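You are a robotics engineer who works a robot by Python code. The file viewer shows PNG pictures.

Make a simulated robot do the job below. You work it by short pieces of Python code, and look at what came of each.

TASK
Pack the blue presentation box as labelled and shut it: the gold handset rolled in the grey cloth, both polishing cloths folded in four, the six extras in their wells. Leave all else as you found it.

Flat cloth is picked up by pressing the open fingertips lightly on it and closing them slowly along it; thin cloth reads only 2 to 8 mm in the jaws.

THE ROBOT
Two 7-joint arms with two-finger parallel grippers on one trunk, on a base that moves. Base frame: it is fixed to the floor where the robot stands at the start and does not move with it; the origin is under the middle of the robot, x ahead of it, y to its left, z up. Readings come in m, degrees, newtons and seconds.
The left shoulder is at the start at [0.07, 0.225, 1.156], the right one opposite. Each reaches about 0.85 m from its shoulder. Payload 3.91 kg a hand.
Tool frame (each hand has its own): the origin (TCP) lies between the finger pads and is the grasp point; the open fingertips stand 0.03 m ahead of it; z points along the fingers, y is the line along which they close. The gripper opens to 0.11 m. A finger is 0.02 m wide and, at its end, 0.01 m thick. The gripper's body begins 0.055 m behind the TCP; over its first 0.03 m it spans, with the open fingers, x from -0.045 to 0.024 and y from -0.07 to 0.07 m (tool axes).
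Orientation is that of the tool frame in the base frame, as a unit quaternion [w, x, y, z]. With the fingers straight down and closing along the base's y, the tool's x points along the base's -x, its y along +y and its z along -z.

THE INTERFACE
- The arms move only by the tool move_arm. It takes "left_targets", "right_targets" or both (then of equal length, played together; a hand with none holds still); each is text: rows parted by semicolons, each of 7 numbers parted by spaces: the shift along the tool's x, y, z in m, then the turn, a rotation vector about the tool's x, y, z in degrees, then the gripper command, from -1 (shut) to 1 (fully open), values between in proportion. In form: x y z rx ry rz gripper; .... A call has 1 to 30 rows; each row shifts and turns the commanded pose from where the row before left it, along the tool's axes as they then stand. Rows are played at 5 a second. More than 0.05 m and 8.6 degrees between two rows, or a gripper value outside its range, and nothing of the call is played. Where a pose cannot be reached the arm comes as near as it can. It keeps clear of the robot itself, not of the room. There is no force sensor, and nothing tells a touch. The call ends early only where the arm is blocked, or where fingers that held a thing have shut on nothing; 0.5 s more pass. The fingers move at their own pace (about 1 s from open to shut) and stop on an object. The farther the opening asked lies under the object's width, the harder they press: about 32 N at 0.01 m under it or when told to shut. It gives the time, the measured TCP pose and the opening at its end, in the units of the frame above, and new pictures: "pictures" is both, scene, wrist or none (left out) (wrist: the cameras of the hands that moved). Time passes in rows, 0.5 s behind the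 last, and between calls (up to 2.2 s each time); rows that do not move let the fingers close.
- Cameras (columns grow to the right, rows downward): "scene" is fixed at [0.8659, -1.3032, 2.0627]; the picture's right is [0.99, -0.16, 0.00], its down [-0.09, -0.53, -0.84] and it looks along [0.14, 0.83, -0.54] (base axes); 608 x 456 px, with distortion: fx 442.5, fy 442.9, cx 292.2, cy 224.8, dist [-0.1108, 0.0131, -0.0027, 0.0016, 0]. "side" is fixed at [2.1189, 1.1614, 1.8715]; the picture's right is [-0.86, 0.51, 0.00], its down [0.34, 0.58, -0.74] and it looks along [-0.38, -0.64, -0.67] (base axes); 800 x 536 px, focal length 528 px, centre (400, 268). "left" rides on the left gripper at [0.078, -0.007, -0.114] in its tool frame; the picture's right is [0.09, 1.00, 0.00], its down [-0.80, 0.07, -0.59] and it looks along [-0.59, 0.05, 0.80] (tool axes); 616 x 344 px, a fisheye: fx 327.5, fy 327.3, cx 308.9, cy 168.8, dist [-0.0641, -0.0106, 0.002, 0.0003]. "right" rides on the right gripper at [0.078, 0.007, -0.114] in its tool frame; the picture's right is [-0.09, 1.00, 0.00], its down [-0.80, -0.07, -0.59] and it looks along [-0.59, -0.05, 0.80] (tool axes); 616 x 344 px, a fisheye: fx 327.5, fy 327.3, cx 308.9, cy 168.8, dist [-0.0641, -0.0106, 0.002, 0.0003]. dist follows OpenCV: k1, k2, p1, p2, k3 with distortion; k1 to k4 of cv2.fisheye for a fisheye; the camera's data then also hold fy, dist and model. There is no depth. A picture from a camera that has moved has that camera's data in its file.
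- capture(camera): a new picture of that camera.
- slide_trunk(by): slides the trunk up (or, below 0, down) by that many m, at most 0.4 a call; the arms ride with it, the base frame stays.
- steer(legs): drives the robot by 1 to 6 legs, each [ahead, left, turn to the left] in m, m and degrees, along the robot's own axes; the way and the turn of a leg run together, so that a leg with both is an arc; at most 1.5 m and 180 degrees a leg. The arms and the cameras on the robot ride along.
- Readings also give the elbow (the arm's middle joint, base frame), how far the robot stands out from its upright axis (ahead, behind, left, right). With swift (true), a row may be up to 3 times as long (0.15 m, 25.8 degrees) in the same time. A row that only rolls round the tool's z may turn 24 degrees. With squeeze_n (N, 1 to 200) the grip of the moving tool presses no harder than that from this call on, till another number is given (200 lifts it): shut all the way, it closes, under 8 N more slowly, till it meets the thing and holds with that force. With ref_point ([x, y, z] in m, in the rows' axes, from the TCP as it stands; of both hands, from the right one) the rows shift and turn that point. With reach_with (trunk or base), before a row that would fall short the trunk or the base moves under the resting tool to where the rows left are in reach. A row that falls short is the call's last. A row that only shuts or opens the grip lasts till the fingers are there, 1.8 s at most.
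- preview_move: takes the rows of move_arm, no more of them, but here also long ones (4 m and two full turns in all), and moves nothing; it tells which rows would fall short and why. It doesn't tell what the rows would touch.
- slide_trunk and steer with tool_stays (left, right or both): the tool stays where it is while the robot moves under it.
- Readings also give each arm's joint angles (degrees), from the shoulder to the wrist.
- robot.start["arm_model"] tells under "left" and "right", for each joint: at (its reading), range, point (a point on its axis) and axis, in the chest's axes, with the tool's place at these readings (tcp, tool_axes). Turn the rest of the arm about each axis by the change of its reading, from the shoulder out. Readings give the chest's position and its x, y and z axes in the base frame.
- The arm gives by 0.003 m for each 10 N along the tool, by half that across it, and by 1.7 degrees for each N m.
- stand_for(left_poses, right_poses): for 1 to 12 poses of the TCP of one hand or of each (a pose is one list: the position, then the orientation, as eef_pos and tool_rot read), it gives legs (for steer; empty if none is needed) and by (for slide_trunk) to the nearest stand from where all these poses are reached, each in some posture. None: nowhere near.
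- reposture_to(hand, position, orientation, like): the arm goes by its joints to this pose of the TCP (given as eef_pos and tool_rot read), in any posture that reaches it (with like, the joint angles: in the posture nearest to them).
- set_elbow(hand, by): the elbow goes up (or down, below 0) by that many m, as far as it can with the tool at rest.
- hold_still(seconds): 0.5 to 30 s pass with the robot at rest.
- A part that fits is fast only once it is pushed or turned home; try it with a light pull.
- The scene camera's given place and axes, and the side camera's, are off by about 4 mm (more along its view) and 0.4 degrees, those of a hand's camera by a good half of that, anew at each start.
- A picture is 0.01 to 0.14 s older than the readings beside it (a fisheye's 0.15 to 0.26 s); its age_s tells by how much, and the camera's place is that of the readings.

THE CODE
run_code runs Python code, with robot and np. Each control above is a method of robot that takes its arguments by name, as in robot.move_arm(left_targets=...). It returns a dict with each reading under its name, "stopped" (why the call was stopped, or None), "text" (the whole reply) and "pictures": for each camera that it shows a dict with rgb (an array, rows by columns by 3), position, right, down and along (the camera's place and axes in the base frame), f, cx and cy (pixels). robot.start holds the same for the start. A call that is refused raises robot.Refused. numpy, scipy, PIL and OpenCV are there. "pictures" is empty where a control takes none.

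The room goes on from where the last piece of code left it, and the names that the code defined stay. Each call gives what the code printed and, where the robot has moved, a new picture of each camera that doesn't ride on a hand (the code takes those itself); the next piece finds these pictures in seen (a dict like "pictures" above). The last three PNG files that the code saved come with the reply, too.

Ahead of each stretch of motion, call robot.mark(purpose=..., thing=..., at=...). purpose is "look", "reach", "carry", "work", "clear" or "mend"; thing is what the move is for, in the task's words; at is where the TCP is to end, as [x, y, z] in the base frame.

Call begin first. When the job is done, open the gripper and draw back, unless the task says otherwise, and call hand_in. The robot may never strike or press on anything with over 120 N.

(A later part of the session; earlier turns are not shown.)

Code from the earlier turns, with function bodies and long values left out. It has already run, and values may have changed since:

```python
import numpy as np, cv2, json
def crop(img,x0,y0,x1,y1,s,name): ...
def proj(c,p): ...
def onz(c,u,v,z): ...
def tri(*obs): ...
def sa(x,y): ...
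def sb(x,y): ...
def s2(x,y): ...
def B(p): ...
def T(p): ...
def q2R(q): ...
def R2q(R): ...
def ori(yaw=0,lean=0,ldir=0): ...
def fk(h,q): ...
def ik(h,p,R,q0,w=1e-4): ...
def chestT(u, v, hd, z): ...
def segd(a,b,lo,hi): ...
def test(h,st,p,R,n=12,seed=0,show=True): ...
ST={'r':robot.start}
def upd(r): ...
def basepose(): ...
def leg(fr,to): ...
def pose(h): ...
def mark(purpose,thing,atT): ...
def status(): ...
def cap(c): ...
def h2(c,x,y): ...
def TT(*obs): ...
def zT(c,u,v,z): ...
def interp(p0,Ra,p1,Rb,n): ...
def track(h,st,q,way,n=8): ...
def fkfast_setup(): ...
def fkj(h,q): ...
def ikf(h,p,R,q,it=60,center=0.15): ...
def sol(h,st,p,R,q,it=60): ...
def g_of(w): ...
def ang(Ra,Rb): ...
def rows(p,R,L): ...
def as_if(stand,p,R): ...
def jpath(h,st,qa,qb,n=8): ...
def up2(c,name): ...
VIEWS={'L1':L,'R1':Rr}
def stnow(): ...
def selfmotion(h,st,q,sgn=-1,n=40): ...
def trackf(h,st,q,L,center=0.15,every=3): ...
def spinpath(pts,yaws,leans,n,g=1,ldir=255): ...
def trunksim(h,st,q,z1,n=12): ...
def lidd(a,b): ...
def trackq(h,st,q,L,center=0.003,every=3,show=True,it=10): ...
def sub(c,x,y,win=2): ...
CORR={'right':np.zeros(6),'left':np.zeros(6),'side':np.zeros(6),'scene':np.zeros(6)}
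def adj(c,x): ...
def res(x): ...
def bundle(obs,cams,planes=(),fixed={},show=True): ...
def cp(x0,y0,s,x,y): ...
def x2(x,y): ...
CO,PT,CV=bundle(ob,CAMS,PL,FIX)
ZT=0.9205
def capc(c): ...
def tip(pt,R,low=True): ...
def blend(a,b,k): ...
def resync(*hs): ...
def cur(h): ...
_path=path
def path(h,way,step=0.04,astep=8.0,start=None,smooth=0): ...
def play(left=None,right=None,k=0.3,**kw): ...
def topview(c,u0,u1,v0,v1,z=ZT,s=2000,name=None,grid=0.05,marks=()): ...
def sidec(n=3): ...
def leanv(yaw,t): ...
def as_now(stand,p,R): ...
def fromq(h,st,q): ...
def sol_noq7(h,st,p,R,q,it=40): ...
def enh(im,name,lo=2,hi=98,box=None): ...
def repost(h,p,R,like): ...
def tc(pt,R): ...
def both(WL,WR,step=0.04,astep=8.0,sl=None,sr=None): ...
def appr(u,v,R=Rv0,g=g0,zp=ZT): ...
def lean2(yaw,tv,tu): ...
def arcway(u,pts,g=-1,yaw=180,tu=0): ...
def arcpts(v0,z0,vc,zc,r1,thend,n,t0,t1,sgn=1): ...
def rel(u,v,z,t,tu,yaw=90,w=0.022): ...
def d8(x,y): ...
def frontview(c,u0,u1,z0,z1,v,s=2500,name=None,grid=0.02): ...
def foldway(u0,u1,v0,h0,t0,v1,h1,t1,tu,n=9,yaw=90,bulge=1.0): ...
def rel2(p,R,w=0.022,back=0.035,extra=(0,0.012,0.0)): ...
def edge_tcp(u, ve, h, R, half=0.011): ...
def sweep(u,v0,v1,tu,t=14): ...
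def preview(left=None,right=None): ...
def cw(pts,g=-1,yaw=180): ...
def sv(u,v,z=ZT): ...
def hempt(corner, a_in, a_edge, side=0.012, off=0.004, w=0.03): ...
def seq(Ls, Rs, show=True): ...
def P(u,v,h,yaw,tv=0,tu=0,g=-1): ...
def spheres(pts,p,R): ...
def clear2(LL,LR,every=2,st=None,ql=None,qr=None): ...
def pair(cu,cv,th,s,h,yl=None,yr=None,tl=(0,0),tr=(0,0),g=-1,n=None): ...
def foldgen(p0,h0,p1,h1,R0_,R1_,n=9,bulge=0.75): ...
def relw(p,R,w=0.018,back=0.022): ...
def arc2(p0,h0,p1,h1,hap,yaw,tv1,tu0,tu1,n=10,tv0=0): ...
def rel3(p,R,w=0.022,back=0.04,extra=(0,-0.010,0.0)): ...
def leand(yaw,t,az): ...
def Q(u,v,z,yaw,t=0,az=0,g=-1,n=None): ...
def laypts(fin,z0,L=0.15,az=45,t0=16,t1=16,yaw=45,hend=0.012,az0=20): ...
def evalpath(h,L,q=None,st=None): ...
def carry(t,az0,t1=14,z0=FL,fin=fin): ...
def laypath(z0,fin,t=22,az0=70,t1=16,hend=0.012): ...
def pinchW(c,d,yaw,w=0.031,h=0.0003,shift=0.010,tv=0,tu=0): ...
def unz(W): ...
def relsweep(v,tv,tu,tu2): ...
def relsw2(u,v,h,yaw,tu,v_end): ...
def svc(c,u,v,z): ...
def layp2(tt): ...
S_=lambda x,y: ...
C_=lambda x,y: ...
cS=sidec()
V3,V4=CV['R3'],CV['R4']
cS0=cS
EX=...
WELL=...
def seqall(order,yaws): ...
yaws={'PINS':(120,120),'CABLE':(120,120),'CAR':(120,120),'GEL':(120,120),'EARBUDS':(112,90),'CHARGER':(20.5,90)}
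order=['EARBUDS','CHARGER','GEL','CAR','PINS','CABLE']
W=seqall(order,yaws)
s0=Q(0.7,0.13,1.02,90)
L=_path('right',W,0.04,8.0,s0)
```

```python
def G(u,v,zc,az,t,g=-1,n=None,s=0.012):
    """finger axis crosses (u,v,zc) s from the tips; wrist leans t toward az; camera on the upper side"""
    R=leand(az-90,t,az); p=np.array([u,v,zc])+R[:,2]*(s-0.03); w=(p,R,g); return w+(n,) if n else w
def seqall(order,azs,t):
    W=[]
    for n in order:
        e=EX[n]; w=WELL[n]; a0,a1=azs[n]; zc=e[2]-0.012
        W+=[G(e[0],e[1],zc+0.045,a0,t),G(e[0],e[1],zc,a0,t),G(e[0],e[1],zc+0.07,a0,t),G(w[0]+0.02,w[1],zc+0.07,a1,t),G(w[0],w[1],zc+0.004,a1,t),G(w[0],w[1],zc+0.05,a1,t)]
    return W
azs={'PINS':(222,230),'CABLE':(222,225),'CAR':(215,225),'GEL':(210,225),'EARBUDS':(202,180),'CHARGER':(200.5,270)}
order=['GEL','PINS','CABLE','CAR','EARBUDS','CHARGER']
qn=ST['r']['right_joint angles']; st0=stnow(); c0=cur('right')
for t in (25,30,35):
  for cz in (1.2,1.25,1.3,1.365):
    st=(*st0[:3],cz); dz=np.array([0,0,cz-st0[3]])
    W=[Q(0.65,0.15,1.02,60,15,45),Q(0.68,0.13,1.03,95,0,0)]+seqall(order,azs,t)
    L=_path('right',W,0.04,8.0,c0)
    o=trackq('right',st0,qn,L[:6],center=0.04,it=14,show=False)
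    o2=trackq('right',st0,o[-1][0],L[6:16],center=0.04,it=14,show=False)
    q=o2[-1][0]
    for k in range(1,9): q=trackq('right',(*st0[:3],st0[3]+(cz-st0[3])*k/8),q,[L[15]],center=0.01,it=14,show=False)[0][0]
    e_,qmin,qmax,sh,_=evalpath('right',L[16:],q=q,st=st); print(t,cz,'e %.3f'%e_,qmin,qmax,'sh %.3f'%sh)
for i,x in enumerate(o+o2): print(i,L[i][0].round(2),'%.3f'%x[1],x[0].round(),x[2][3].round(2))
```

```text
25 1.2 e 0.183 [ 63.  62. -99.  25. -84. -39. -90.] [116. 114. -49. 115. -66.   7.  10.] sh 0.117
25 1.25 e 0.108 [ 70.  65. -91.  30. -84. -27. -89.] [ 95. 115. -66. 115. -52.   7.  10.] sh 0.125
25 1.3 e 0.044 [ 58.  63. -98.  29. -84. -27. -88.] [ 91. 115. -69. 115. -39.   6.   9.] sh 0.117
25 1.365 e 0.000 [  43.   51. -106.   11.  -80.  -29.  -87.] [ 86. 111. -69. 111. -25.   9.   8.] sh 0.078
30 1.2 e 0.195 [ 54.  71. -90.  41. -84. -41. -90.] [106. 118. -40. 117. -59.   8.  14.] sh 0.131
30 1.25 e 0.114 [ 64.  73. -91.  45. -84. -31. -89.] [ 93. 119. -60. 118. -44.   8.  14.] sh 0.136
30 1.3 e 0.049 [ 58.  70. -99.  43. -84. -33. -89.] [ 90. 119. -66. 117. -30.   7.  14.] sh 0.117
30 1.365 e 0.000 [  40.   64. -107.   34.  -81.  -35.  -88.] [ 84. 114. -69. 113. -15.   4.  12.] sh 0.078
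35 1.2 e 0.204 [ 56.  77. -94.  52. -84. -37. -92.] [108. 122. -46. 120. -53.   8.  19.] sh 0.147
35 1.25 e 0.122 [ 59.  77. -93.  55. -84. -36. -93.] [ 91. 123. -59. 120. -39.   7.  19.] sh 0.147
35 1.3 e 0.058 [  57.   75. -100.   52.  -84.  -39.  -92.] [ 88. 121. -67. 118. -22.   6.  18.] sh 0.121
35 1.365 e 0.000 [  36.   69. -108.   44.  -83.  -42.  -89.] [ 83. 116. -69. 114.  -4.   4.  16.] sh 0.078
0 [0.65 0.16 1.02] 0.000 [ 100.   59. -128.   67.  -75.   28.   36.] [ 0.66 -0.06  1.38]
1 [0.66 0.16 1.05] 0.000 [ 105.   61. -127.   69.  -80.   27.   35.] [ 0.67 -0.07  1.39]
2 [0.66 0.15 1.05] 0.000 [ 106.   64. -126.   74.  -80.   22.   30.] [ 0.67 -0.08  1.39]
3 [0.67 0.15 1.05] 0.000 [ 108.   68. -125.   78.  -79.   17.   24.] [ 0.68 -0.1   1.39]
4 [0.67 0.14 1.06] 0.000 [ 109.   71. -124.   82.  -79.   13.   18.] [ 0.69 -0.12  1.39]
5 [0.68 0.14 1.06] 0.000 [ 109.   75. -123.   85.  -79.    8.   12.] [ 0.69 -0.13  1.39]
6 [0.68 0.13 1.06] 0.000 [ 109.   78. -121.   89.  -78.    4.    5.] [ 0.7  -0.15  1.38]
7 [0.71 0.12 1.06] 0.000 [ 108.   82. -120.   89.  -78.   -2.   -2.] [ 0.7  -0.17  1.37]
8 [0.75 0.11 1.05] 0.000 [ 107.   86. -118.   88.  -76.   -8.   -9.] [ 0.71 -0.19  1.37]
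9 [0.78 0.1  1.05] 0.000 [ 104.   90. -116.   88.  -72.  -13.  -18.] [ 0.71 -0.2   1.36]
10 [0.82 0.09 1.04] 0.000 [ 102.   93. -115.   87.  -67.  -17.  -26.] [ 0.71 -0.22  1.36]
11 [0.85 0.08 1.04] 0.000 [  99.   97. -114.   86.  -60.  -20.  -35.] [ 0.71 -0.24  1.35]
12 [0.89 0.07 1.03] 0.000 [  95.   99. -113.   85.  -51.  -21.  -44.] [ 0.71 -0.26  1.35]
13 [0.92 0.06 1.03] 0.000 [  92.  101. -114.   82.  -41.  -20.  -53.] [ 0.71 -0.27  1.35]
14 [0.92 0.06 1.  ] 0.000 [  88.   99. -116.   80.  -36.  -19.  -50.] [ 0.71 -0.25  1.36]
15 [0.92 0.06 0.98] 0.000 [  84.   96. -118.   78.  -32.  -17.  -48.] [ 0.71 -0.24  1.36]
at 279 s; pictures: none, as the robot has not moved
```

```python
SHlo,SHhi=np.array([.787,-2,1.425]),np.array([1.2,.5,1.45])
def simseq(W,cz,q,start,center=0.04,show=True):
    st=(*st0[:3],cz); a=start; worst=(0,9)
    for w in W:
        L=_path('right',[w],0.04,8.0,a); o=trackq('right',st,q,L,center=center,it=14,show=False); q=o[-1][0]; a=L[-1]
        e=max(x[1] for x in o); se=min(segd(x[2][3],x[2][3],SHlo,SHhi) for x in o); sf=min(segd(x[2][3],x[2][4],SHlo,SHhi) for x in o)
        worst=(max(worst[0],e),min(worst[1],se))
        if show: print(w[0].round(2),'e %.3f'%e,q.round(),o[-1][2][3].round(2),'el %.3f fa %.3f'%(se,sf))
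    print('worst',np.round(worst,3)); return q
t=32
W=[Q(0.655,0.15,1.02,70,10,45),G(0.74,0.12,1.03,215,15),G(0.88,0.09,1.02,212,t)]+seqall(order,azs,t)
simseq(W,1.365,qn,c0)
```

```text
[0.66 0.15 1.05] e 0.000 [ 107.   66. -127.   76.  -77.   20.   29.] [ 0.68 -0.09  1.39] el 0.115 fa 0.115
[0.74 0.12 1.05] e 0.000 [ 103.   89. -115.   95.  -71.  -14.  -30.] [ 0.71 -0.2   1.36] el 0.098 fa 0.098
[0.87 0.08 1.04] e 0.000 [  93.  100. -111.   88.  -48.  -23.  -48.] [ 0.71 -0.26  1.36] el 0.101 fa 0.101
[0.92 0.06 1.03] e 0.000 [  88.   99. -110.   79.  -44.  -17.  -52.] [ 0.71 -0.26  1.36] el 0.102 fa 0.101
[0.92 0.06 0.98] e 0.000 [  81.   95. -114.   76.  -35.  -14.  -47.] [ 0.71 -0.23  1.36] el 0.101 fa 0.101
[0.92 0.06 1.05] e 0.000 [  84.  101. -102.   81.  -48.  -17.  -52.] [ 0.71 -0.26  1.36] el 0.099 fa 0.095
[0.79 0.17 1.05] e 0.000 [ 81.  89. -96.  91. -51. -23. -48.] [ 0.71 -0.2   1.36] el 0.098 fa 0.097
[0.77 0.17 0.99] e 0.000 [  73.   84. -100.   89.  -41.  -25.  -45.] [ 0.71 -0.18  1.35] el 0.106 fa 0.106
[0.77 0.17 1.03] e 0.000 [ 75.  88. -94.  93. -49. -26. -45.] [ 0.71 -0.2   1.36] el 0.104 fa 0.104
[0.88 0.18 1.03] e 0.000 [ 73.  84. -93.  71. -44. -14. -56.] [ 0.71 -0.18  1.35] el 0.105 fa 0.105
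[0.88 0.18 0.98] e 0.000 [ 67.  80. -94.  67. -37. -12. -55.] [ 0.7  -0.16  1.34] el 0.117 fa 0.117
[0.88 0.18 1.05] e 0.000 [ 73.  85. -88.  72. -49. -15. -57.] [ 0.71 -0.18  1.35] el 0.108 fa 0.107
[0.72 0.17 1.05] e 0.000 [ 71.  89. -86. 101. -53. -28. -44.] [ 0.71 -0.2   1.36] el 0.102 fa 0.102
[0.7  0.17 0.99] e 0.000 [ 64.  84. -91.  99. -42. -31. -44.] [ 0.71 -0.18  1.34] el 0.107 fa 0.107
[0.7  0.17 1.03] e 0.000 [ 67.  87. -86. 102. -51. -30. -42.] [ 0.71 -0.19  1.35] el 0.106 fa 0.106
[0.92 0.22 1.02] e 0.000 [ 68.  71. -83.  45. -45.  -8. -68.] [ 0.69 -0.12  1.32] el 0.107 fa 0.107
[0.92 0.22 0.98] e 0.000 [ 62.  66. -83.  39. -40.  -5. -68.] [ 0.68 -0.1   1.3 ] el 0.153 fa 0.150
[0.92 0.22 1.05] e 0.000 [ 70.  73. -81.  47. -49. -10. -69.] [ 0.69 -0.12  1.33] el 0.135 fa 0.123
[0.79 0.12 1.05] e 0.000 [ 61.  98. -81. 101. -47. -23. -47.] [ 0.71 -0.25  1.38] el 0.090 fa 0.090
[0.77 0.12 0.98] e 0.000 [ 55.  93. -87.  98. -36. -27. -46.] [ 0.71 -0.22  1.36] el 0.093 fa 0.093
[0.77 0.12 1.03] e 0.000 [ 58.  97. -82. 102. -45. -26. -44.] [ 0.71 -0.24  1.38] el 0.091 fa 0.091
[0.89 0.12 1.03] e 0.000 [ 58.  92. -80.  79. -45. -17. -49.] [ 0.71 -0.22  1.36] el 0.092 fa 0.092
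[0.89 0.12 0.99] e 0.000 [ 53.  88. -83.  75. -38. -16. -48.] [ 0.71 -0.2   1.35] el 0.103 fa 0.103
[0.89 0.12 1.06] e 0.000 [ 59.  93. -77.  81. -49. -17. -49.] [ 0.71 -0.22  1.37] el 0.095 fa 0.094
[0.72 0.12 1.06] e 0.000 [ 57.  97. -75. 111. -53. -30. -37.] [ 0.71 -0.24  1.38] el 0.089 fa 0.089
[0.7  0.12 0.99] e 0.000 [ 51.  91. -81. 108. -42. -35. -37.] [ 0.71 -0.21  1.36] el 0.094 fa 0.094
[0.7  0.12 1.04] e 0.000 [ 54.  95. -76. 112. -52. -33. -34.] [ 0.71 -0.23  1.37] el 0.093 fa 0.093
[0.95 0.15 1.02] e 0.000 [ 57.  77. -72.  52. -51. -18. -51.] [ 0.7  -0.15  1.32] el 0.093 fa 0.093
[0.95 0.15 0.98] e 0.000 [ 53.  73. -73.  46. -45. -16. -51.] [ 0.69 -0.14  1.31] el 0.143 fa 0.141
[0.95 0.15 1.05] e 0.000 [ 59.  79. -70.  54. -54. -20. -52.] [ 0.7  -0.16  1.33] el 0.127 fa 0.118
[0.78 0.08 1.05] e 0.000 [ 55.  87. -69.  95. -82. -35.   9.] [ 0.71 -0.19  1.35] el 0.107 fa 0.107
[0.76 0.08 0.98] e 0.000 [ 50.  81. -74.  92. -73. -38.  11.] [ 0.7  -0.17  1.33] el 0.116 fa 0.116
[0.76 0.08 1.03] e 0.000 [ 54.  84. -71.  96. -81. -36.  13.] [ 0.71 -0.18  1.34] el 0.115 fa 0.115
[0.98 0.1  1.02] e 0.000 [ 52.  85. -72.  56. -47. -13. -49.] [ 0.71 -0.19  1.34] el 0.102 fa 0.102
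[0.98 0.1  0.98] e 0.000 [ 47.  80. -74.  51. -42. -11. -48.] [ 0.7  -0.17  1.32] el 0.124 fa 0.123
[0.98 0.1  1.05] e 0.000 [ 53.  87. -70.  58. -51. -14. -50.] [ 0.71 -0.19  1.35] el 0.109 fa 0.102
[0.73 0.07 1.05] e 0.000 [ 42. 115. -80. 112. -19.   4. -87.] [ 0.69 -0.3   1.45] el 0.083 fa 0.077
[0.71 0.07 0.98] e 0.000 [ 39. 107. -86. 108. -11.  -2. -88.] [ 0.7  -0.27  1.42] el 0.084 fa 0.084
[0.71 0.07 1.03] e 0.000 [ 40. 113. -81. 113. -16.   0. -86.] [ 0.69 -0.29  1.44] el 0.087 fa 0.087
worst [0.    0.083]
at 279 s; pictures: none, as the robot has not moved
```

```python
for cen in (0.003,0.015):
    print('center',cen); simseq(W,1.365,qn,c0,center=cen,show=False)
q=simseq(W[:3],1.365,qn,c0,center=0.01,show=True)
```

```text
center 0.003
worst [0.    0.093]
center 0.015
worst [0.    0.088]
[0.66 0.15 1.05] e 0.000 [ 109.   65. -130.   76.  -76.   21.   29.] [ 0.68 -0.09  1.4 ] el 0.115 fa 0.115
[0.74 0.12 1.05] e 0.000 [ 117.   88. -129.   95.  -71.  -13.  -29.] [ 0.71 -0.2   1.36] el 0.094 fa 0.094
[0.87 0.08 1.04] e 0.000 [ 113.  102. -126.   88.  -51.  -26.  -52.] [ 0.71 -0.27  1.34] el 0.104 fa 0.104
worst [0.    0.094]
at 279 s; pictures: none, as the robot has not moved
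```

```python
for n_ in (6,12,18,24,32):
    print('n',n_); 
    import io,contextlib
    with contextlib.redirect_stdout(io.StringIO()): q2=selfmotion('right',st0,q,-1,n_)
    print(q2.round(),sol('right',st0,W[2][0],W[2][1],q2,it=3)[2][3].round(2))
    for cen in (0.003,0.04): simseq(W[3:],1.365,q2,W[2],center=cen,show=False)
```

```text
n 6
[ 136.  109. -139.   87.  -56.  -32.  -60.] [ 0.7  -0.27  1.29]
worst [0.025 0.095]
worst [0.    0.084]
n 12
[ 155.  121. -141.   86.  -62.  -44.  -73.] [ 0.67 -0.27  1.23]
worst [0.255 0.195]
worst [0.011 0.084]
n 18
[ 168.  135. -136.   85.  -64.  -58.  -90.] [ 0.63 -0.25  1.16]
worst [0.255 0.195]
worst [0.031 0.084]
n 24
[ 170.  137. -134.   85.  -64.  -60.  -93.] [ 0.63 -0.25  1.16]
worst [0.255 0.195]
worst [0.029 0.084]
n 32
[ 170.  137. -134.   85.  -64.  -60.  -93.] [ 0.63 -0.25  1.16]
worst [0.255 0.195]
worst [0.029 0.084]
at 279 s; pictures: none, as the robot has not moved
```

```python
for pre in [G(0.64,0.14,1.03,235,25),G(0.68,0.15,1.03,230,30),G(0.72,0.16,1.03,225,32),G(0.78,0.18,1.03,222,32)]:
    print('PRE',pre[0].round(2))
    W0=[Q(0.652,0.155,1.0,62,13,45),pre]
    with contextlib.redirect_stdout(io.StringIO()): q=simseq(W0,1.365,qn,c0,center=0.01)
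    print(q.round(),sol('right',st0,pre[0],pre[1],q,it=3)[2][3].round(2))
    q2=selfmotion('right',st0,q,-1,30)
```

```text
PRE [0.64 0.13 1.05]
[ 112.   89. -128.  114.  -62.  -27.  -34.] [ 0.71 -0.2   1.36]
[ 109.   89. -124.  114.  -62.  -27.  -34.] [ 0.71 -0.2   1.36] 0.0000
[  98.   89. -114.  114.  -62.  -27.  -34.] [ 0.71 -0.2   1.36] 0.0000
[  88.   89. -103.  114.  -63.  -27.  -34.] [ 0.71 -0.2   1.36] 0.0000
[ 77.  89. -92. 114. -63. -28. -34.] [ 0.71 -0.2   1.36] 0.0000
[ 67.  89. -82. 114. -63. -28. -34.] [ 0.71 -0.2   1.36] 0.0000
[ 56.  89. -71. 114. -63. -28. -34.] [ 0.71 -0.2   1.36] 0.0000
[ 46.  89. -60. 114. -63. -28. -34.] [ 0.71 -0.2   1.35] 0.0000
[ 35.  89. -50. 114. -64. -28. -35.] [ 0.71 -0.2   1.35] 0.0000
[ 25.  88. -39. 114. -64. -28. -35.] [ 0.71 -0.2   1.35] 0.0000
[ 14.  88. -28. 114. -64. -29. -35.] [ 0.71 -0.2   1.35] 0.0000
PRE [0.67 0.14 1.05]
[ 113.   91. -130.  111.  -58.  -31.  -36.] [ 0.71 -0.21  1.36]
[ 117.   91. -133.  111.  -58.  -32.  -36.] [ 0.71 -0.21  1.36] 0.0000
[ 127.   91. -144.  111.  -58.  -32.  -36.] [ 0.71 -0.21  1.36] 0.0000
[ 131.   91. -147.  111.  -58.  -32.  -36.] [ 0.71 -0.21  1.36] 0.0048
PRE [0.71 0.15 1.05]
[ 113.   90. -131.  105.  -55.  -31.  -36.] [ 0.71 -0.21  1.36]
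[ 110.   90. -127.  105.  -55.  -31.  -36.] [ 0.71 -0.21  1.36] 0.0000
[  99.   90. -117.  105.  -55.  -31.  -36.] [ 0.71 -0.21  1.36] 0.0000
[  89.   90. -106.  105.  -55.  -31.  -36.] [ 0.71 -0.21  1.36] 0.0000
[ 78.  90. -95. 105. -55. -32. -36.] [ 0.71 -0.21  1.36] 0.0000
[ 68.  90. -85. 105. -55. -32. -36.] [ 0.71 -0.21  1.36] 0.0000
[ 57.  90. -74. 105. -55. -32. -36.] [ 0.71 -0.21  1.36] 0.0000
[ 46.  90. -63. 105. -55. -32. -36.] [ 0.71 -0.21  1.36] 0.0000
[ 36.  90. -53. 105. -55. -32. -36.] [ 0.71 -0.21  1.36] 0.0000
[ 25.  90. -42. 105. -56. -32. -36.] [ 0.71 -0.21  1.36] 0.0000
[ 15.  90. -32. 105. -56. -32. -36.] [ 0.71 -0.21  1.36] 0.0000
PRE [0.77 0.17 1.05]
[ 114.   86. -132.   93.  -52.  -25.  -40.] [ 0.71 -0.19  1.37]
[ 111.   87. -129.   93.  -52.  -25.  -40.] [ 0.71 -0.19  1.36] 0.0000
[ 100.   87. -118.   93.  -52.  -26.  -41.] [ 0.71 -0.19  1.36] 0.0000
[  90.   87. -107.   93.  -53.  -26.  -41.] [ 0.71 -0.19  1.36] 0.0000
[ 80.  87. -96.  93. -53. -26. -42.] [ 0.71 -0.19  1.36] 0.0000
[ 69.  87. -85.  93. -53. -27. -42.] [ 0.71 -0.19  1.35] 0.0000
[ 59.  87. -74.  93. -54. -27. -43.] [ 0.71 -0.2   1.35] 0.0000
[ 48.  87. -64.  92. -54. -27. -43.] [ 0.71 -0.2   1.35] 0.0000
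[ 38.  87. -53.  92. -54. -28. -43.] [ 0.71 -0.2   1.35] 0.0000
[ 28.  86. -42.  92. -55. -28. -44.] [ 0.71 -0.2   1.34] 0.0000
[ 18.  86. -31.  92. -55. -29. -45.] [ 0.71 -0.2   1.34] 0.0000
at 279 s; pictures: none, as the robot has not moved
```

```python
cs_=[cap('scene') for _ in range(6)]; cSc=dict(cs_[0]); cSc['rgb']=np.mean([x['rgb'] for x in cs_],0).round().astype(np.uint8)
print(T(cSc['position']),T(cS['position']))
crop(cSc['rgb'],480,80,570,150,10,'a.png'); crop(cS['rgb'],60,220,160,300,9,'b.png'); crop(cSc['rgb'],380,135,570,275,6,'c.png')
```

```text
[ 0.285  -1.7334  2.0627] [0.5004 1.0191 1.8707]
at 279 s; pictures: a.png, b.png, c.png
```

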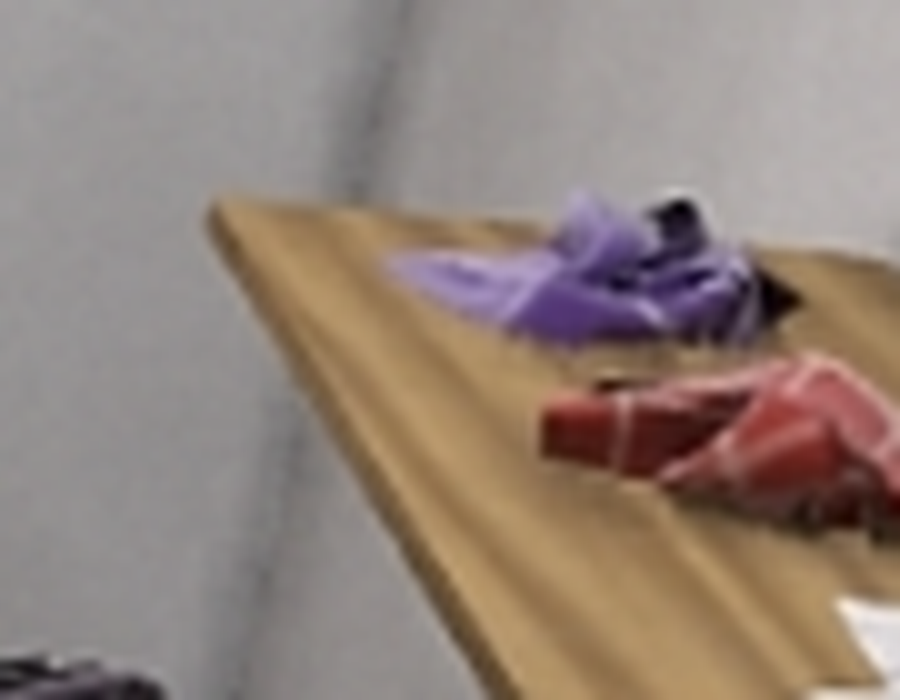

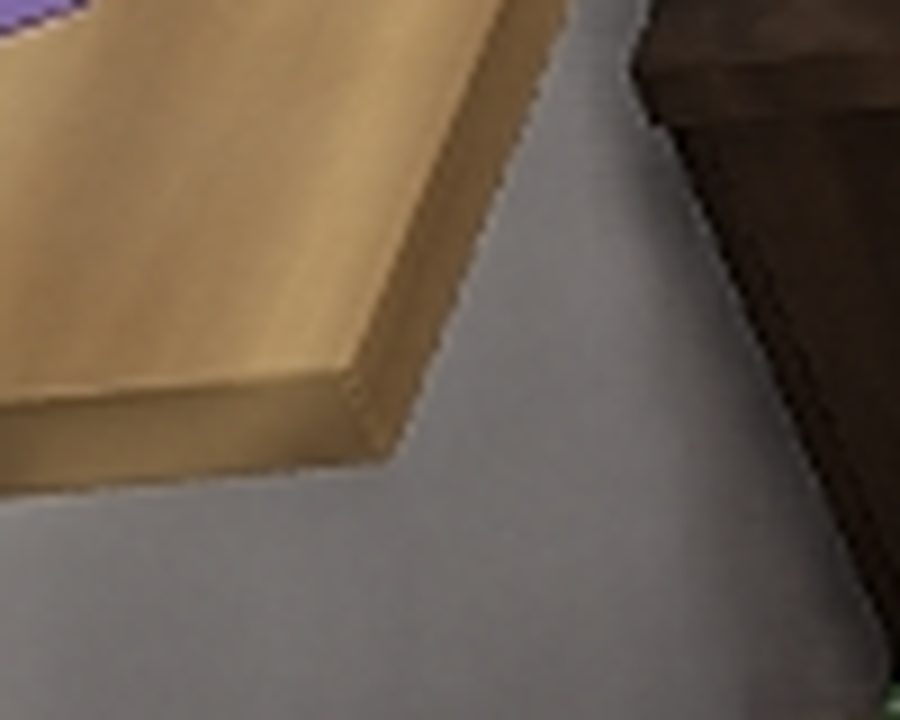

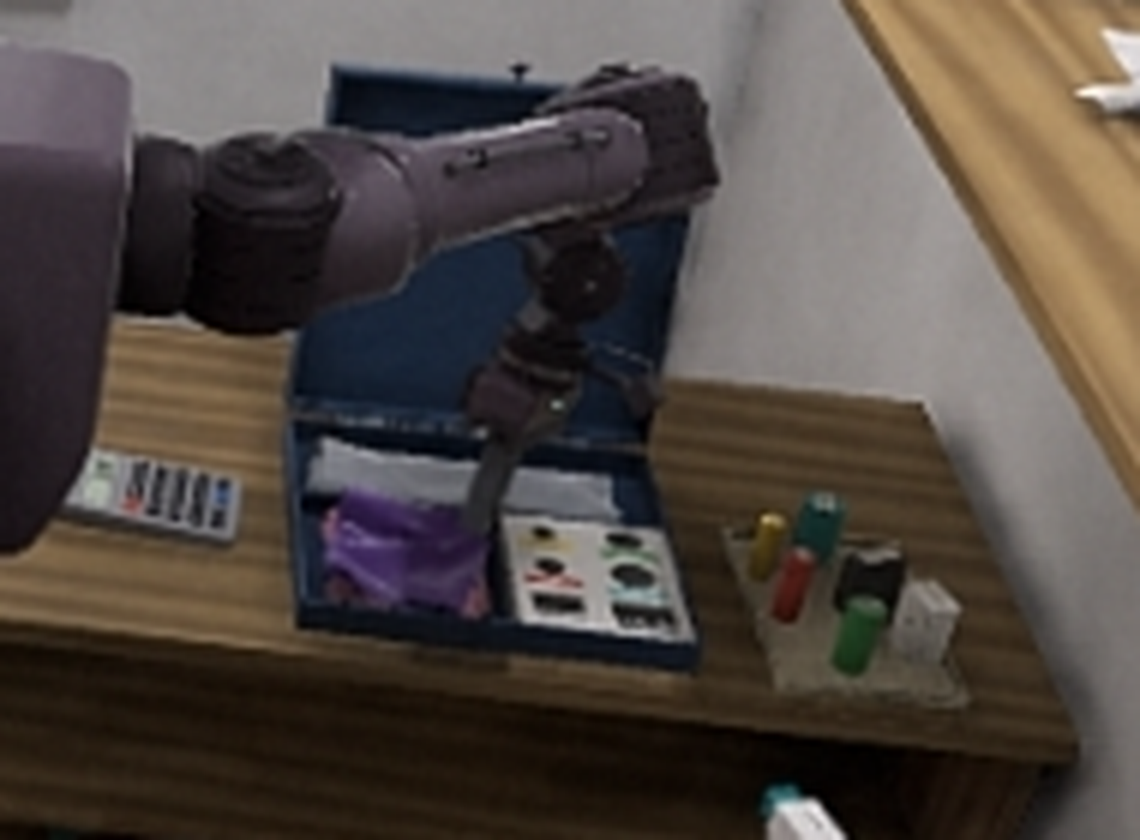

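```python
from scipy.optimize import least_squares as lsq
kp=[((0.511,0.036,ZT),(298,627)),((0.811,0.039,ZT),(697,673)),((0.710,0.180,0.947),(541,533)),((0.774,0.180,0.947),(623,540)),((0.7105,0.128,0.947),(548,566)),((0.774,0.129,0.947),(633,576)),
    ((0.883,0.1856,0.979),(771,521)),((0.930,0.226,0.9765),(824,501)),((0.8937,0.130,0.9825),(801,555)),((0.932,0.068,0.979),(867,605)),((0.512,0.398,1.224),(334,68))]
X=B(np.array([k[0] for k in kp])); px=np.array([cp(380,135,6,*k[1]) for k in kp])
f=lambda x: np.r_[(proj(adj(cSc,x),X)-px).ravel()/0.3, x[:3]/0.004, x[3:]/0.007]
s=lsq(f,np.zeros(6)); print(s.x, (proj(adj(cSc,s.x),X)-px).round(1).tolist())
CORR['scene']=s.x; cSa=adj(cSc,s.x)
print('top corner',TT((cSa,*cp(480,80,10,217,198)),(cS,*cp(60,220,9,346,368))))
print('low corner',TT((cSa,*cp(480,80,10,206,228)),(cS,*cp(60,220,9,392,460))))
for z in (1.425,1.43): print([zT(cSa,*cp(480,80,10,475,698),z), zT(cSa,*cp(380,135,6,1140,545),z), zT(cS,*cp(60,220,9,572,0),z)])
```

```text
[-0.0028 -0.0026  0.008  -0.0033  0.0029 -0.0004] [[-1.3, -0.0], [-1.1, -0.0], [0.4, -0.5], [0.3, -0.0], [0.5, -0.2], [0.1, -0.3], [0.4, -0.5], [-0.0, 0.0], [0.1, -0.3], [0.1, 0.3], [0.6, 1.6]]
top corner (array([0.7903, 0.5047, 1.458 ]), [0.0013, 0.0013])
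low corner (array([0.7891, 0.5065, 1.4429]), [0.0009, 0.0009])
[array([ 0.8037, -0.0391,  1.425 ]), array([ 0.805 , -0.5889,  1.425 ]), array([0.8013, 0.3788, 1.425 ])]
[array([ 0.7995, -0.0524,  1.43  ]), array([ 0.8009, -0.5978,  1.43  ]), array([0.7979, 0.386 , 1.43  ])]
at 279 s; pictures: none, as the robot has not moved
```

```python
import itertools
SHlo,SHhi=np.array([.789,-2,1.44]),np.array([1.2,.505,1.46])
DIM={'PINS':0.0085,'CABLE':0.0155,'CAR':0.010,'GEL':0.0125,'EARBUDS':(0.022,0.010),'CHARGER':(0.0185,0.012)}
YAW0={'EARBUDS':22,'CHARGER':110.5}
def dprism(pts,n,where):
    if where=='tray': c=np.array(EX[n][:2]); top=EX[n][2]; a=YAW0.get(n,0)
    else: c=np.array(WELL[n]); top=EX[n][2]+0.004; a=0
    d=pts[:,:2]-c
    if np.isscalar(DIM[n]): dh=np.linalg.norm(d,axis=1)-DIM[n]
    else:
        ca,sa_=np.cos(np.radians(a)),np.sin(np.radians(a)); x=np.abs(d@[ca,sa_])-DIM[n][0]; y=np.abs(d@[-sa_,ca])-DIM[n][1]
        dh=np.where((x>0)&(y>0),np.hypot(x,y),np.maximum(x,y))
    dz=pts[:,2]-top
    return np.where((dh>0)&(dz>0),np.hypot(dh,dz),np.maximum(dh,dz)).min()
def fingerpts(p,R,w):
    pts=[]
    for s in np.arange(0,0.086,0.004):
        th=0.0115 if s<0.021 else 0.018; hw=0.010 if s<0.021 else 0.012
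        for x in (-hw,0,hw):
            for sg in (-1,1):
                for y in (w/2,w/2+th/2,w/2+th): pts.append([x,sg*y,0.03-s])
    for x in (-0.045,-0.01,0.024):
        for y in np.linspace(-0.07,0.07,8): pts.append([x,y,-0.055])
    return p+np.array(pts)@R.T
OPT={'PINS':[(a,b,0.017) for a in (205,222,240) for b in (210,230,250)],'CAR':[(a,b,0.02) for a in (200,215,235) for b in (210,228,250)],
     'GEL':[(a,b,0.025) for a in (195,210,230) for b in (210,228,250)],'CABLE':[(a,b,0.031) for a in (210,222,235) for b in (205,225,245)],
     'EARBUDS':[(202,180,0.02)],'CHARGER':[(200.5,270,0.037)]}
TL={'PINS':26,'CAR':26,'GEL':26,'CABLE':30,'EARBUDS':30,'CHARGER':30}
Dp={};Dw={}
for n in EX:
    for a,b,w in OPT[n]:
        p,R,_=G(*EX[n][:2],EX[n][2]-0.012,a,TL[n]); fp=fingerpts(p,R,w+0.014)
        for m in EX: Dp[n,a,m]=dprism(fp,m,'tray') if m!=n else 1
        p,R,_=G(*WELL[n],EX[n][2]-0.008,b,TL[n]); fp=fingerpts(p,R,w+0.010)
        for m in EX: Dw[n,b,m]=dprism(fp,m,'well') if m!=n else 1
res_=[]
for od in itertools.permutations(EX):
    sc=[];ch=[]
    for i,n in enumerate(od):
        A=sorted({o[0] for o in OPT[n]}); Bz=sorted({o[1] for o in OPT[n]})
        pa=[min([Dp[n,a,m] for m in od[i+1:]]+[0.03])-0.002*(k!=len(A)//2) for k,a in enumerate(A)]; pb=[min([Dw[n,b,m] for m in od[:i]]+[0.03])-0.002*(k!=len(Bz)//2) for k,b in enumerate(Bz)]
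        sc+=[max(pa),max(pb)]; ch.append((n,A[int(np.argmax(pa))],round(max(pa),3),Bz[int(np.argmax(pb))],round(max(pb),3)))
    res_.append((round(min(sc),4),round(sum(sc),4),ch))
res_.sort(key=lambda x:(-x[0],-x[1]))
for x in res_[:8]: print(x[0],x[1],[(a,b,float(c),d,float(e)) for a,b,c,d,e in x[2]])
```

```text
0.0058 0.2725 [('CAR', 235, 0.017, 228, 0.03), ('GEL', 210, 0.03, 228, 0.03), ('CHARGER', 200.5, 0.009, 270, 0.03), ('EARBUDS', 202, 0.026, 180, 0.02), ('PINS', 222, 0.03, 250, 0.014), ('CABLE', 222, 0.03, 245, 0.006)]
0.0058 0.2725 [('CAR', 235, 0.017, 228, 0.03), ('CHARGER', 200.5, 0.009, 270, 0.03), ('GEL', 210, 0.03, 228, 0.03), ('EARBUDS', 202, 0.026, 180, 0.02), ('PINS', 222, 0.03, 250, 0.014), ('CABLE', 222, 0.03, 245, 0.006)]
0.0058 0.2711 [('CAR', 235, 0.017, 228, 0.03), ('CHARGER', 200.5, 0.009, 270, 0.03), ('EARBUDS', 202, 0.025, 180, 0.02), ('GEL', 210, 0.03, 228, 0.03), ('PINS', 222, 0.03, 250, 0.014), ('CABLE', 222, 0.03, 245, 0.006)]
0.0058 0.271 [('CAR', 235, 0.017, 228, 0.03), ('GEL', 210, 0.03, 228, 0.03), ('PINS', 222, 0.028, 250, 0.014), ('CHARGER', 200.5, 0.009, 270, 0.03), ('EARBUDS', 202, 0.027, 180, 0.02), ('CABLE', 222, 0.03, 245, 0.006)]
0.0058 0.271 [('CAR', 235, 0.017, 228, 0.03), ('GEL', 210, 0.03, 228, 0.03), ('CHARGER', 200.5, 0.009, 270, 0.03), ('PINS', 222, 0.028, 250, 0.014), ('EARBUDS', 202, 0.027, 180, 0.02), ('CABLE', 222, 0.03, 245, 0.006)]
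0.0058 0.271 [('CAR', 235, 0.017, 228, 0.03), ('CHARGER', 200.5, 0.009, 270, 0.03), ('GEL', 210, 0.03, 228, 0.03), ('PINS', 222, 0.028, 250, 0.014), ('EARBUDS', 202, 0.027, 180, 0.02), ('CABLE', 222, 0.03, 245, 0.006)]
0.0058 0.2698 [('CAR', 235, 0.017, 228, 0.03), ('GEL', 210, 0.03, 228, 0.03), ('CHARGER', 200.5, 0.009, 270, 0.03), ('EARBUDS', 202, 0.026, 180, 0.02), ('CABLE', 222, 0.027, 245, 0.006), ('PINS', 222, 0.03, 250, 0.014)]
0.0058 0.2698 [('CAR', 235, 0.017, 228, 0.03), ('CHARGER', 200.5, 0.009, 270, 0.03), ('GEL', 210, 0.03, 228, 0.03), ('EARBUDS', 202, 0.026, 180, 0.02), ('CABLE', 222, 0.027, 245, 0.006), ('PINS', 222, 0.03, 250, 0.014)]
at 279 s; pictures: none, as the robot has not moved
```

```python
names=list(EX)
for n in ['PINS','CABLE','CAR','GEL']:
    w=OPT[n][0][2]; print(n,'pick',[m for m in names if m!=n])
    for a in (180,195,210,225,240,255):
        p,R,_=G(*EX[n][:2],EX[n][2]-0.012,a,TL[n]); fp=fingerpts(p,R,w+0.014)
        p,R,_=G(*WELL[n],EX[n][2]-0.008,a,TL[n]); fw=fingerpts(p,R,w+0.010)
        print('  ',a,[int(1000*dprism(fp,m,'tray')) for m in names if m!=n],' | well',[int(1000*dprism(fw,m,'well')) for m in names if m!=n])
for n,opts in [('EARBUDS',[(202,180,0.02),(292,270,0.044)]),('CHARGER',[(200.5,270,0.037),(290.5,180,0.024)])]:
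    print(n,[m for m in names if m!=n])
    for a,b,w in opts:
        p,R,_=G(*EX[n][:2],EX[n][2]-0.012,a,TL[n]); fp=fingerpts(p,R,w+0.014)
        p,R,_=G(*WELL[n],EX[n][2]-0.008,b,TL[n]); fw=fingerpts(p,R,w+0.010)
        print('  ',a,[int(1000*dprism(fp,m,'tray')) for m in names if m!=n],' | well',b,[int(1000*dprism(fw,m,'well')) for m in names if m!=n])
```

```text
PINS pick ['CABLE', 'CAR', 'GEL', 'EARBUDS', 'CHARGER']
   180 [19, 12, 82, 36, 86]  | well [40, 11, 39, 71, 60]
   195 [26, 13, 81, 31, 84]  | well [37, 9, 35, 70, 50]
   210 [31, 10, 69, 28, 81]  | well [35, 4, 29, 70, 38]
   225 [33, 7, 53, 27, 80]  | well [35, 6, 24, 58, 36]
   240 [28, 10, 38, 26, 70]  | well [34, 12, 22, 42, 37]
   255 [22, 17, 37, 23, 55]  | well [30, 17, 20, 39, 39]
CABLE pick ['PINS', 'CAR', 'GEL', 'EARBUDS', 'CHARGER']
   180 [14, 43, 97, 28, 82]  | well [26, 23, 1, 2, 20]
   195 [22, 25, 82, 27, 80]  | well [27, 23, 2, 0, 28]
   210 [26, 22, 61, 24, 71]  | well [29, 18, 3, -1, 29]
   225 [26, 24, 50, 21, 54]  | well [34, 10, 9, 1, 29]
   240 [24, 28, 55, 22, 36]  | well [34, 7, 17, 4, 29]
   255 [18, 28, 69, 24, 34]  | well [37, 12, 22, 13, 26]
CAR pick ['PINS', 'CABLE', 'GEL', 'EARBUDS', 'CHARGER']
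   180 [12, 53, 28, 26, 62]  | well [11, 35, 42, 31, 6]
   195 [15, 55, 26, 31, 55]  | well [12, 31, 48, 28, 3]
   210 [16, 59, 26, 30, 49]  | well [13, 25, 54, 28, 2]
   225 [16, 64, 23, 24, 47]  | well [16, 20, 55, 27, 4]
   240 [21, 71, 20, 17, 45]  | well [22, 17, 50, 23, 8]
   255 [28, 72, 22, 15, 44]  | well [27, 18, 44, 21, 16]
GEL pick ['PINS', 'CABLE', 'CAR', 'EARBUDS', 'CHARGER']
   180 [55, 95, 19, 32, 26]  | well [34, 1, 30, 56, 42]
   195 [72, 105, 22, 34, 34]  | well [30, -1, 30, 49, 37]
   210 [81, 108, 25, 36, 34]  | well [25, -2, 30, 39, 39]
   225 [82, 110, 25, 42, 28]  | well [17, 2, 30, 38, 43]
   240 [85, 115, 28, 49, 21]  | well [14, 9, 30, 38, 47]
   255 [89, 122, 31, 55, 17]  | well [17, 14, 30, 40, 46]
EARBUDS ['PINS', 'CABLE', 'CAR', 'GEL', 'CHARGER']
   202 [26, 26, 20, 24, 9]  | well 180 [35, 3, 20, 57, 20]
   292 [37, 53, 11, 23, 21]  | well 270 [83, 29, 33, 79, 0]
CHARGER ['PINS', 'CABLE', 'CAR', 'GEL', 'EARBUDS']
   200.5 [47, 77, 22, 25, 8]  | well 270 [83, 31, 33, 80, 0]
   290.5 [101, 109, 56, 13, 37]  | well 180 [60, 38, 6, 76, 27]
at 279 s; pictures: none, as the robot has not moved
```

```python
LP=path('right',[Q(0.651,0.158,0.961,60,15,45,g_of(0.022),3),Q(0.655,0.162,0.99,62,14,45,g_of(0.026),1),Q(0.685,0.15,1.03,78,8,45,g_of(0.035),3)])
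print(evalpath('right',LP)[:4])
pv=preview(None,LP)
if 'every row' in pv['text']:
    mark('clear','purple polishing cloth',(0.688,0.153,1.06))
    r=play(None,LP,k=0.3)
    cS=sidec(); cR=capc('right'); cSc=capc('scene'); VIEWS['box_after_purple']=cR
    topview(cR,0.48,0.76,0.0,0.28,z=0.95,s=3200,name='a.png',grid=0.02); up2(cR,'c.png'); crop(cSc['rgb'],400,170,510,260,8,'b.png')
```

```text
(np.float64(2.884444029575346e-16), array([  94.,   57., -128.,   63.,  -80.,   17.,   15.]), array([ 106.,   68., -122.,   73.,  -70.,   29.,   37.]), np.float64(0.1114838081762163))
every row is in reach
right at [0.6883 0.153  1.0592] err [ 0.0004  0.0001 -0.0005] 0.1deg w 0.0355 q [ 113   68 -132   76  -77   19   18] elb [ 0.68 -0.1   1.4 ]
at 281 s; pictures: scene, side, a.png, c.png, b.png
```

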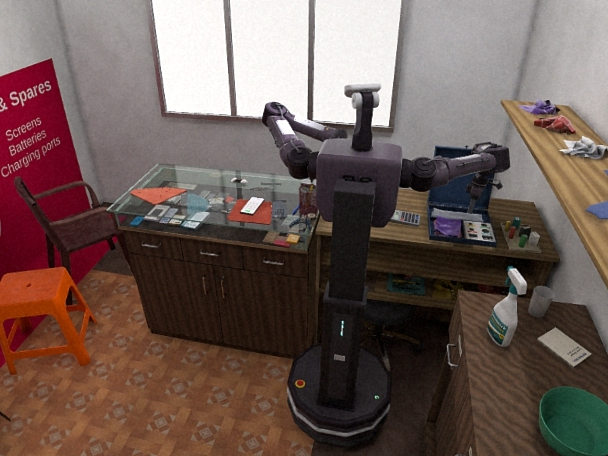

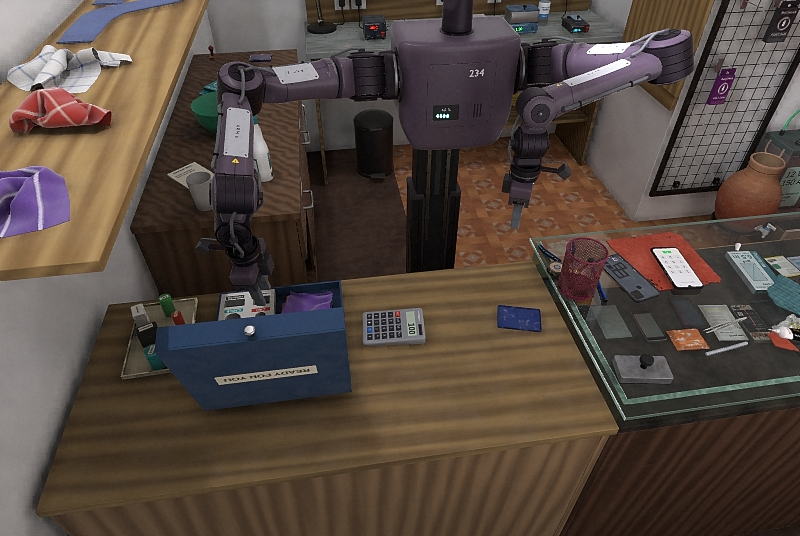

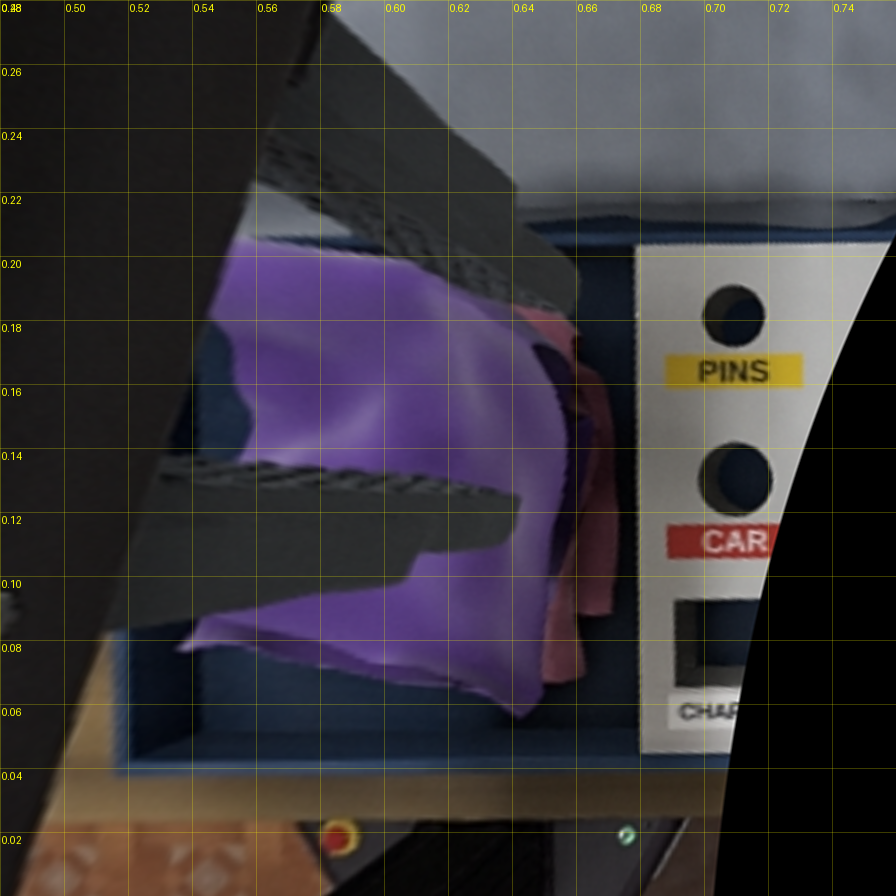

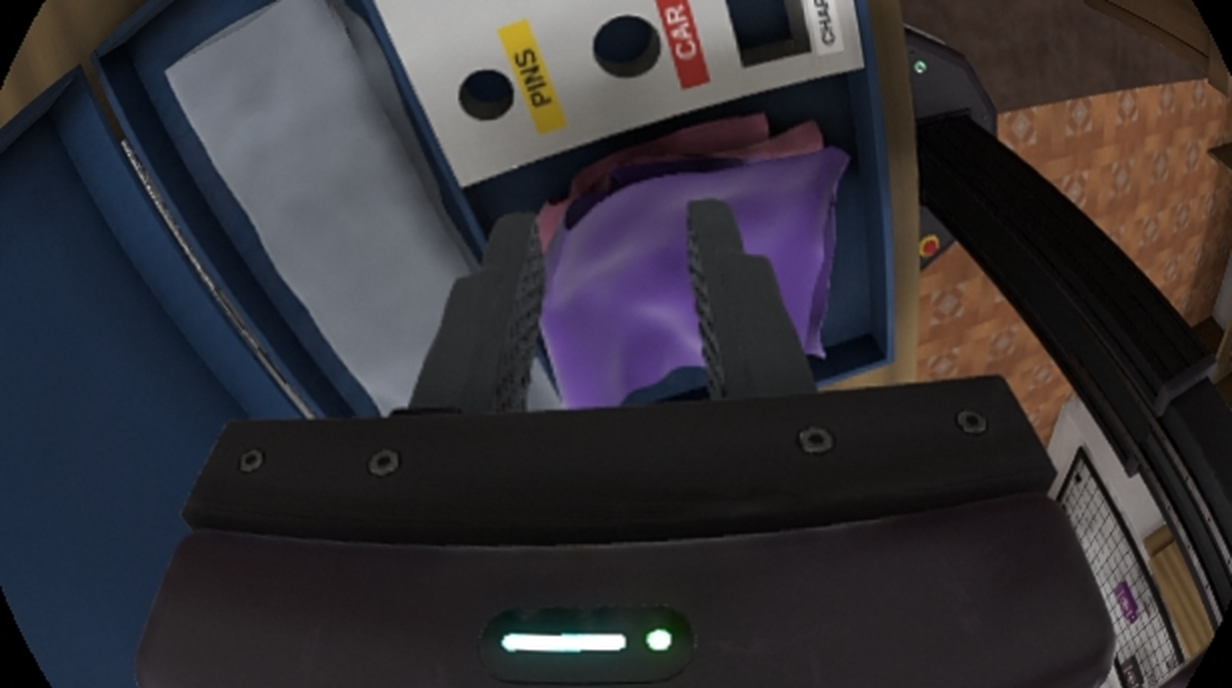

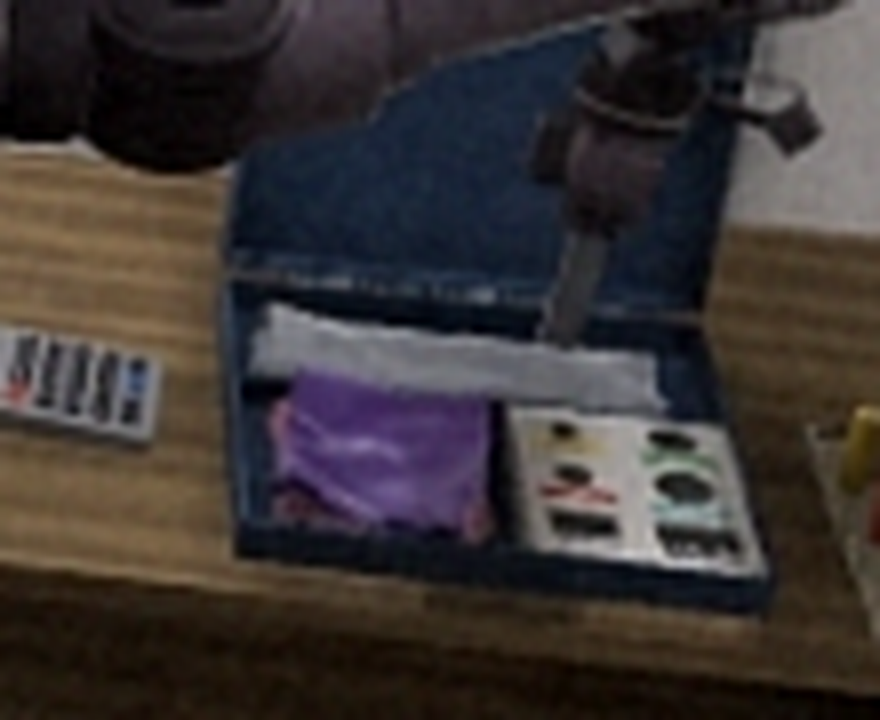

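```python
n='GEL'; e=EX[n]; zc=e[2]-0.012; go=g_of(0.042)
W=[G(0.78,0.11,1.04,215,8,go),G(0.88,0.075,1.03,211,22,go),G(e[0],e[1],zc+0.045,210,26,go)]
LP=path('right',W); print(len(LP))
simseq(W,1.365,ST['r']['right_joint angles'],cur('right'),center=0.01)
pv=preview(None,LP)
if 'every row' in pv['text']:
    mark('reach','GEL (extra)',tuple(W[-1][0]))
    r=play(None,LP,k=0.4,squeeze_n=10)
    cR=capc('right'); VIEWS['gel_hover']=cR
    topview(cR,0.86,1.03,0.0,0.17,z=0.979,s=5000,name='a.png',grid=0.02); up2(cR,'c.png')
```

```text
12
[0.78 0.11 1.06] e 0.000 [ 120.   86. -131.   82.  -75.   -3.  -39.] [ 0.71 -0.19  1.37] el 0.102 fa 0.102
[0.87 0.07 1.05] e 0.000 [ 119.  100. -127.   81.  -64.  -18.  -52.] [ 0.71 -0.25  1.34] el 0.113 fa 0.112
[0.93 0.06 1.03] e 0.000 [ 115.   98. -130.   73.  -54.  -14.  -56.] [ 0.71 -0.25  1.34] el 0.126 fa 0.124
worst [0.    0.102]
every row is in reach
right at [0.9247 0.0654 1.0284] err [-0.0004  0.0014  0.0002] 0.2deg w 0.0425 q [ 110   99 -124   74  -54  -14  -56] elb [ 0.71 -0.25  1.34]
at 284 s; pictures: scene, side, a.png, c.png
```

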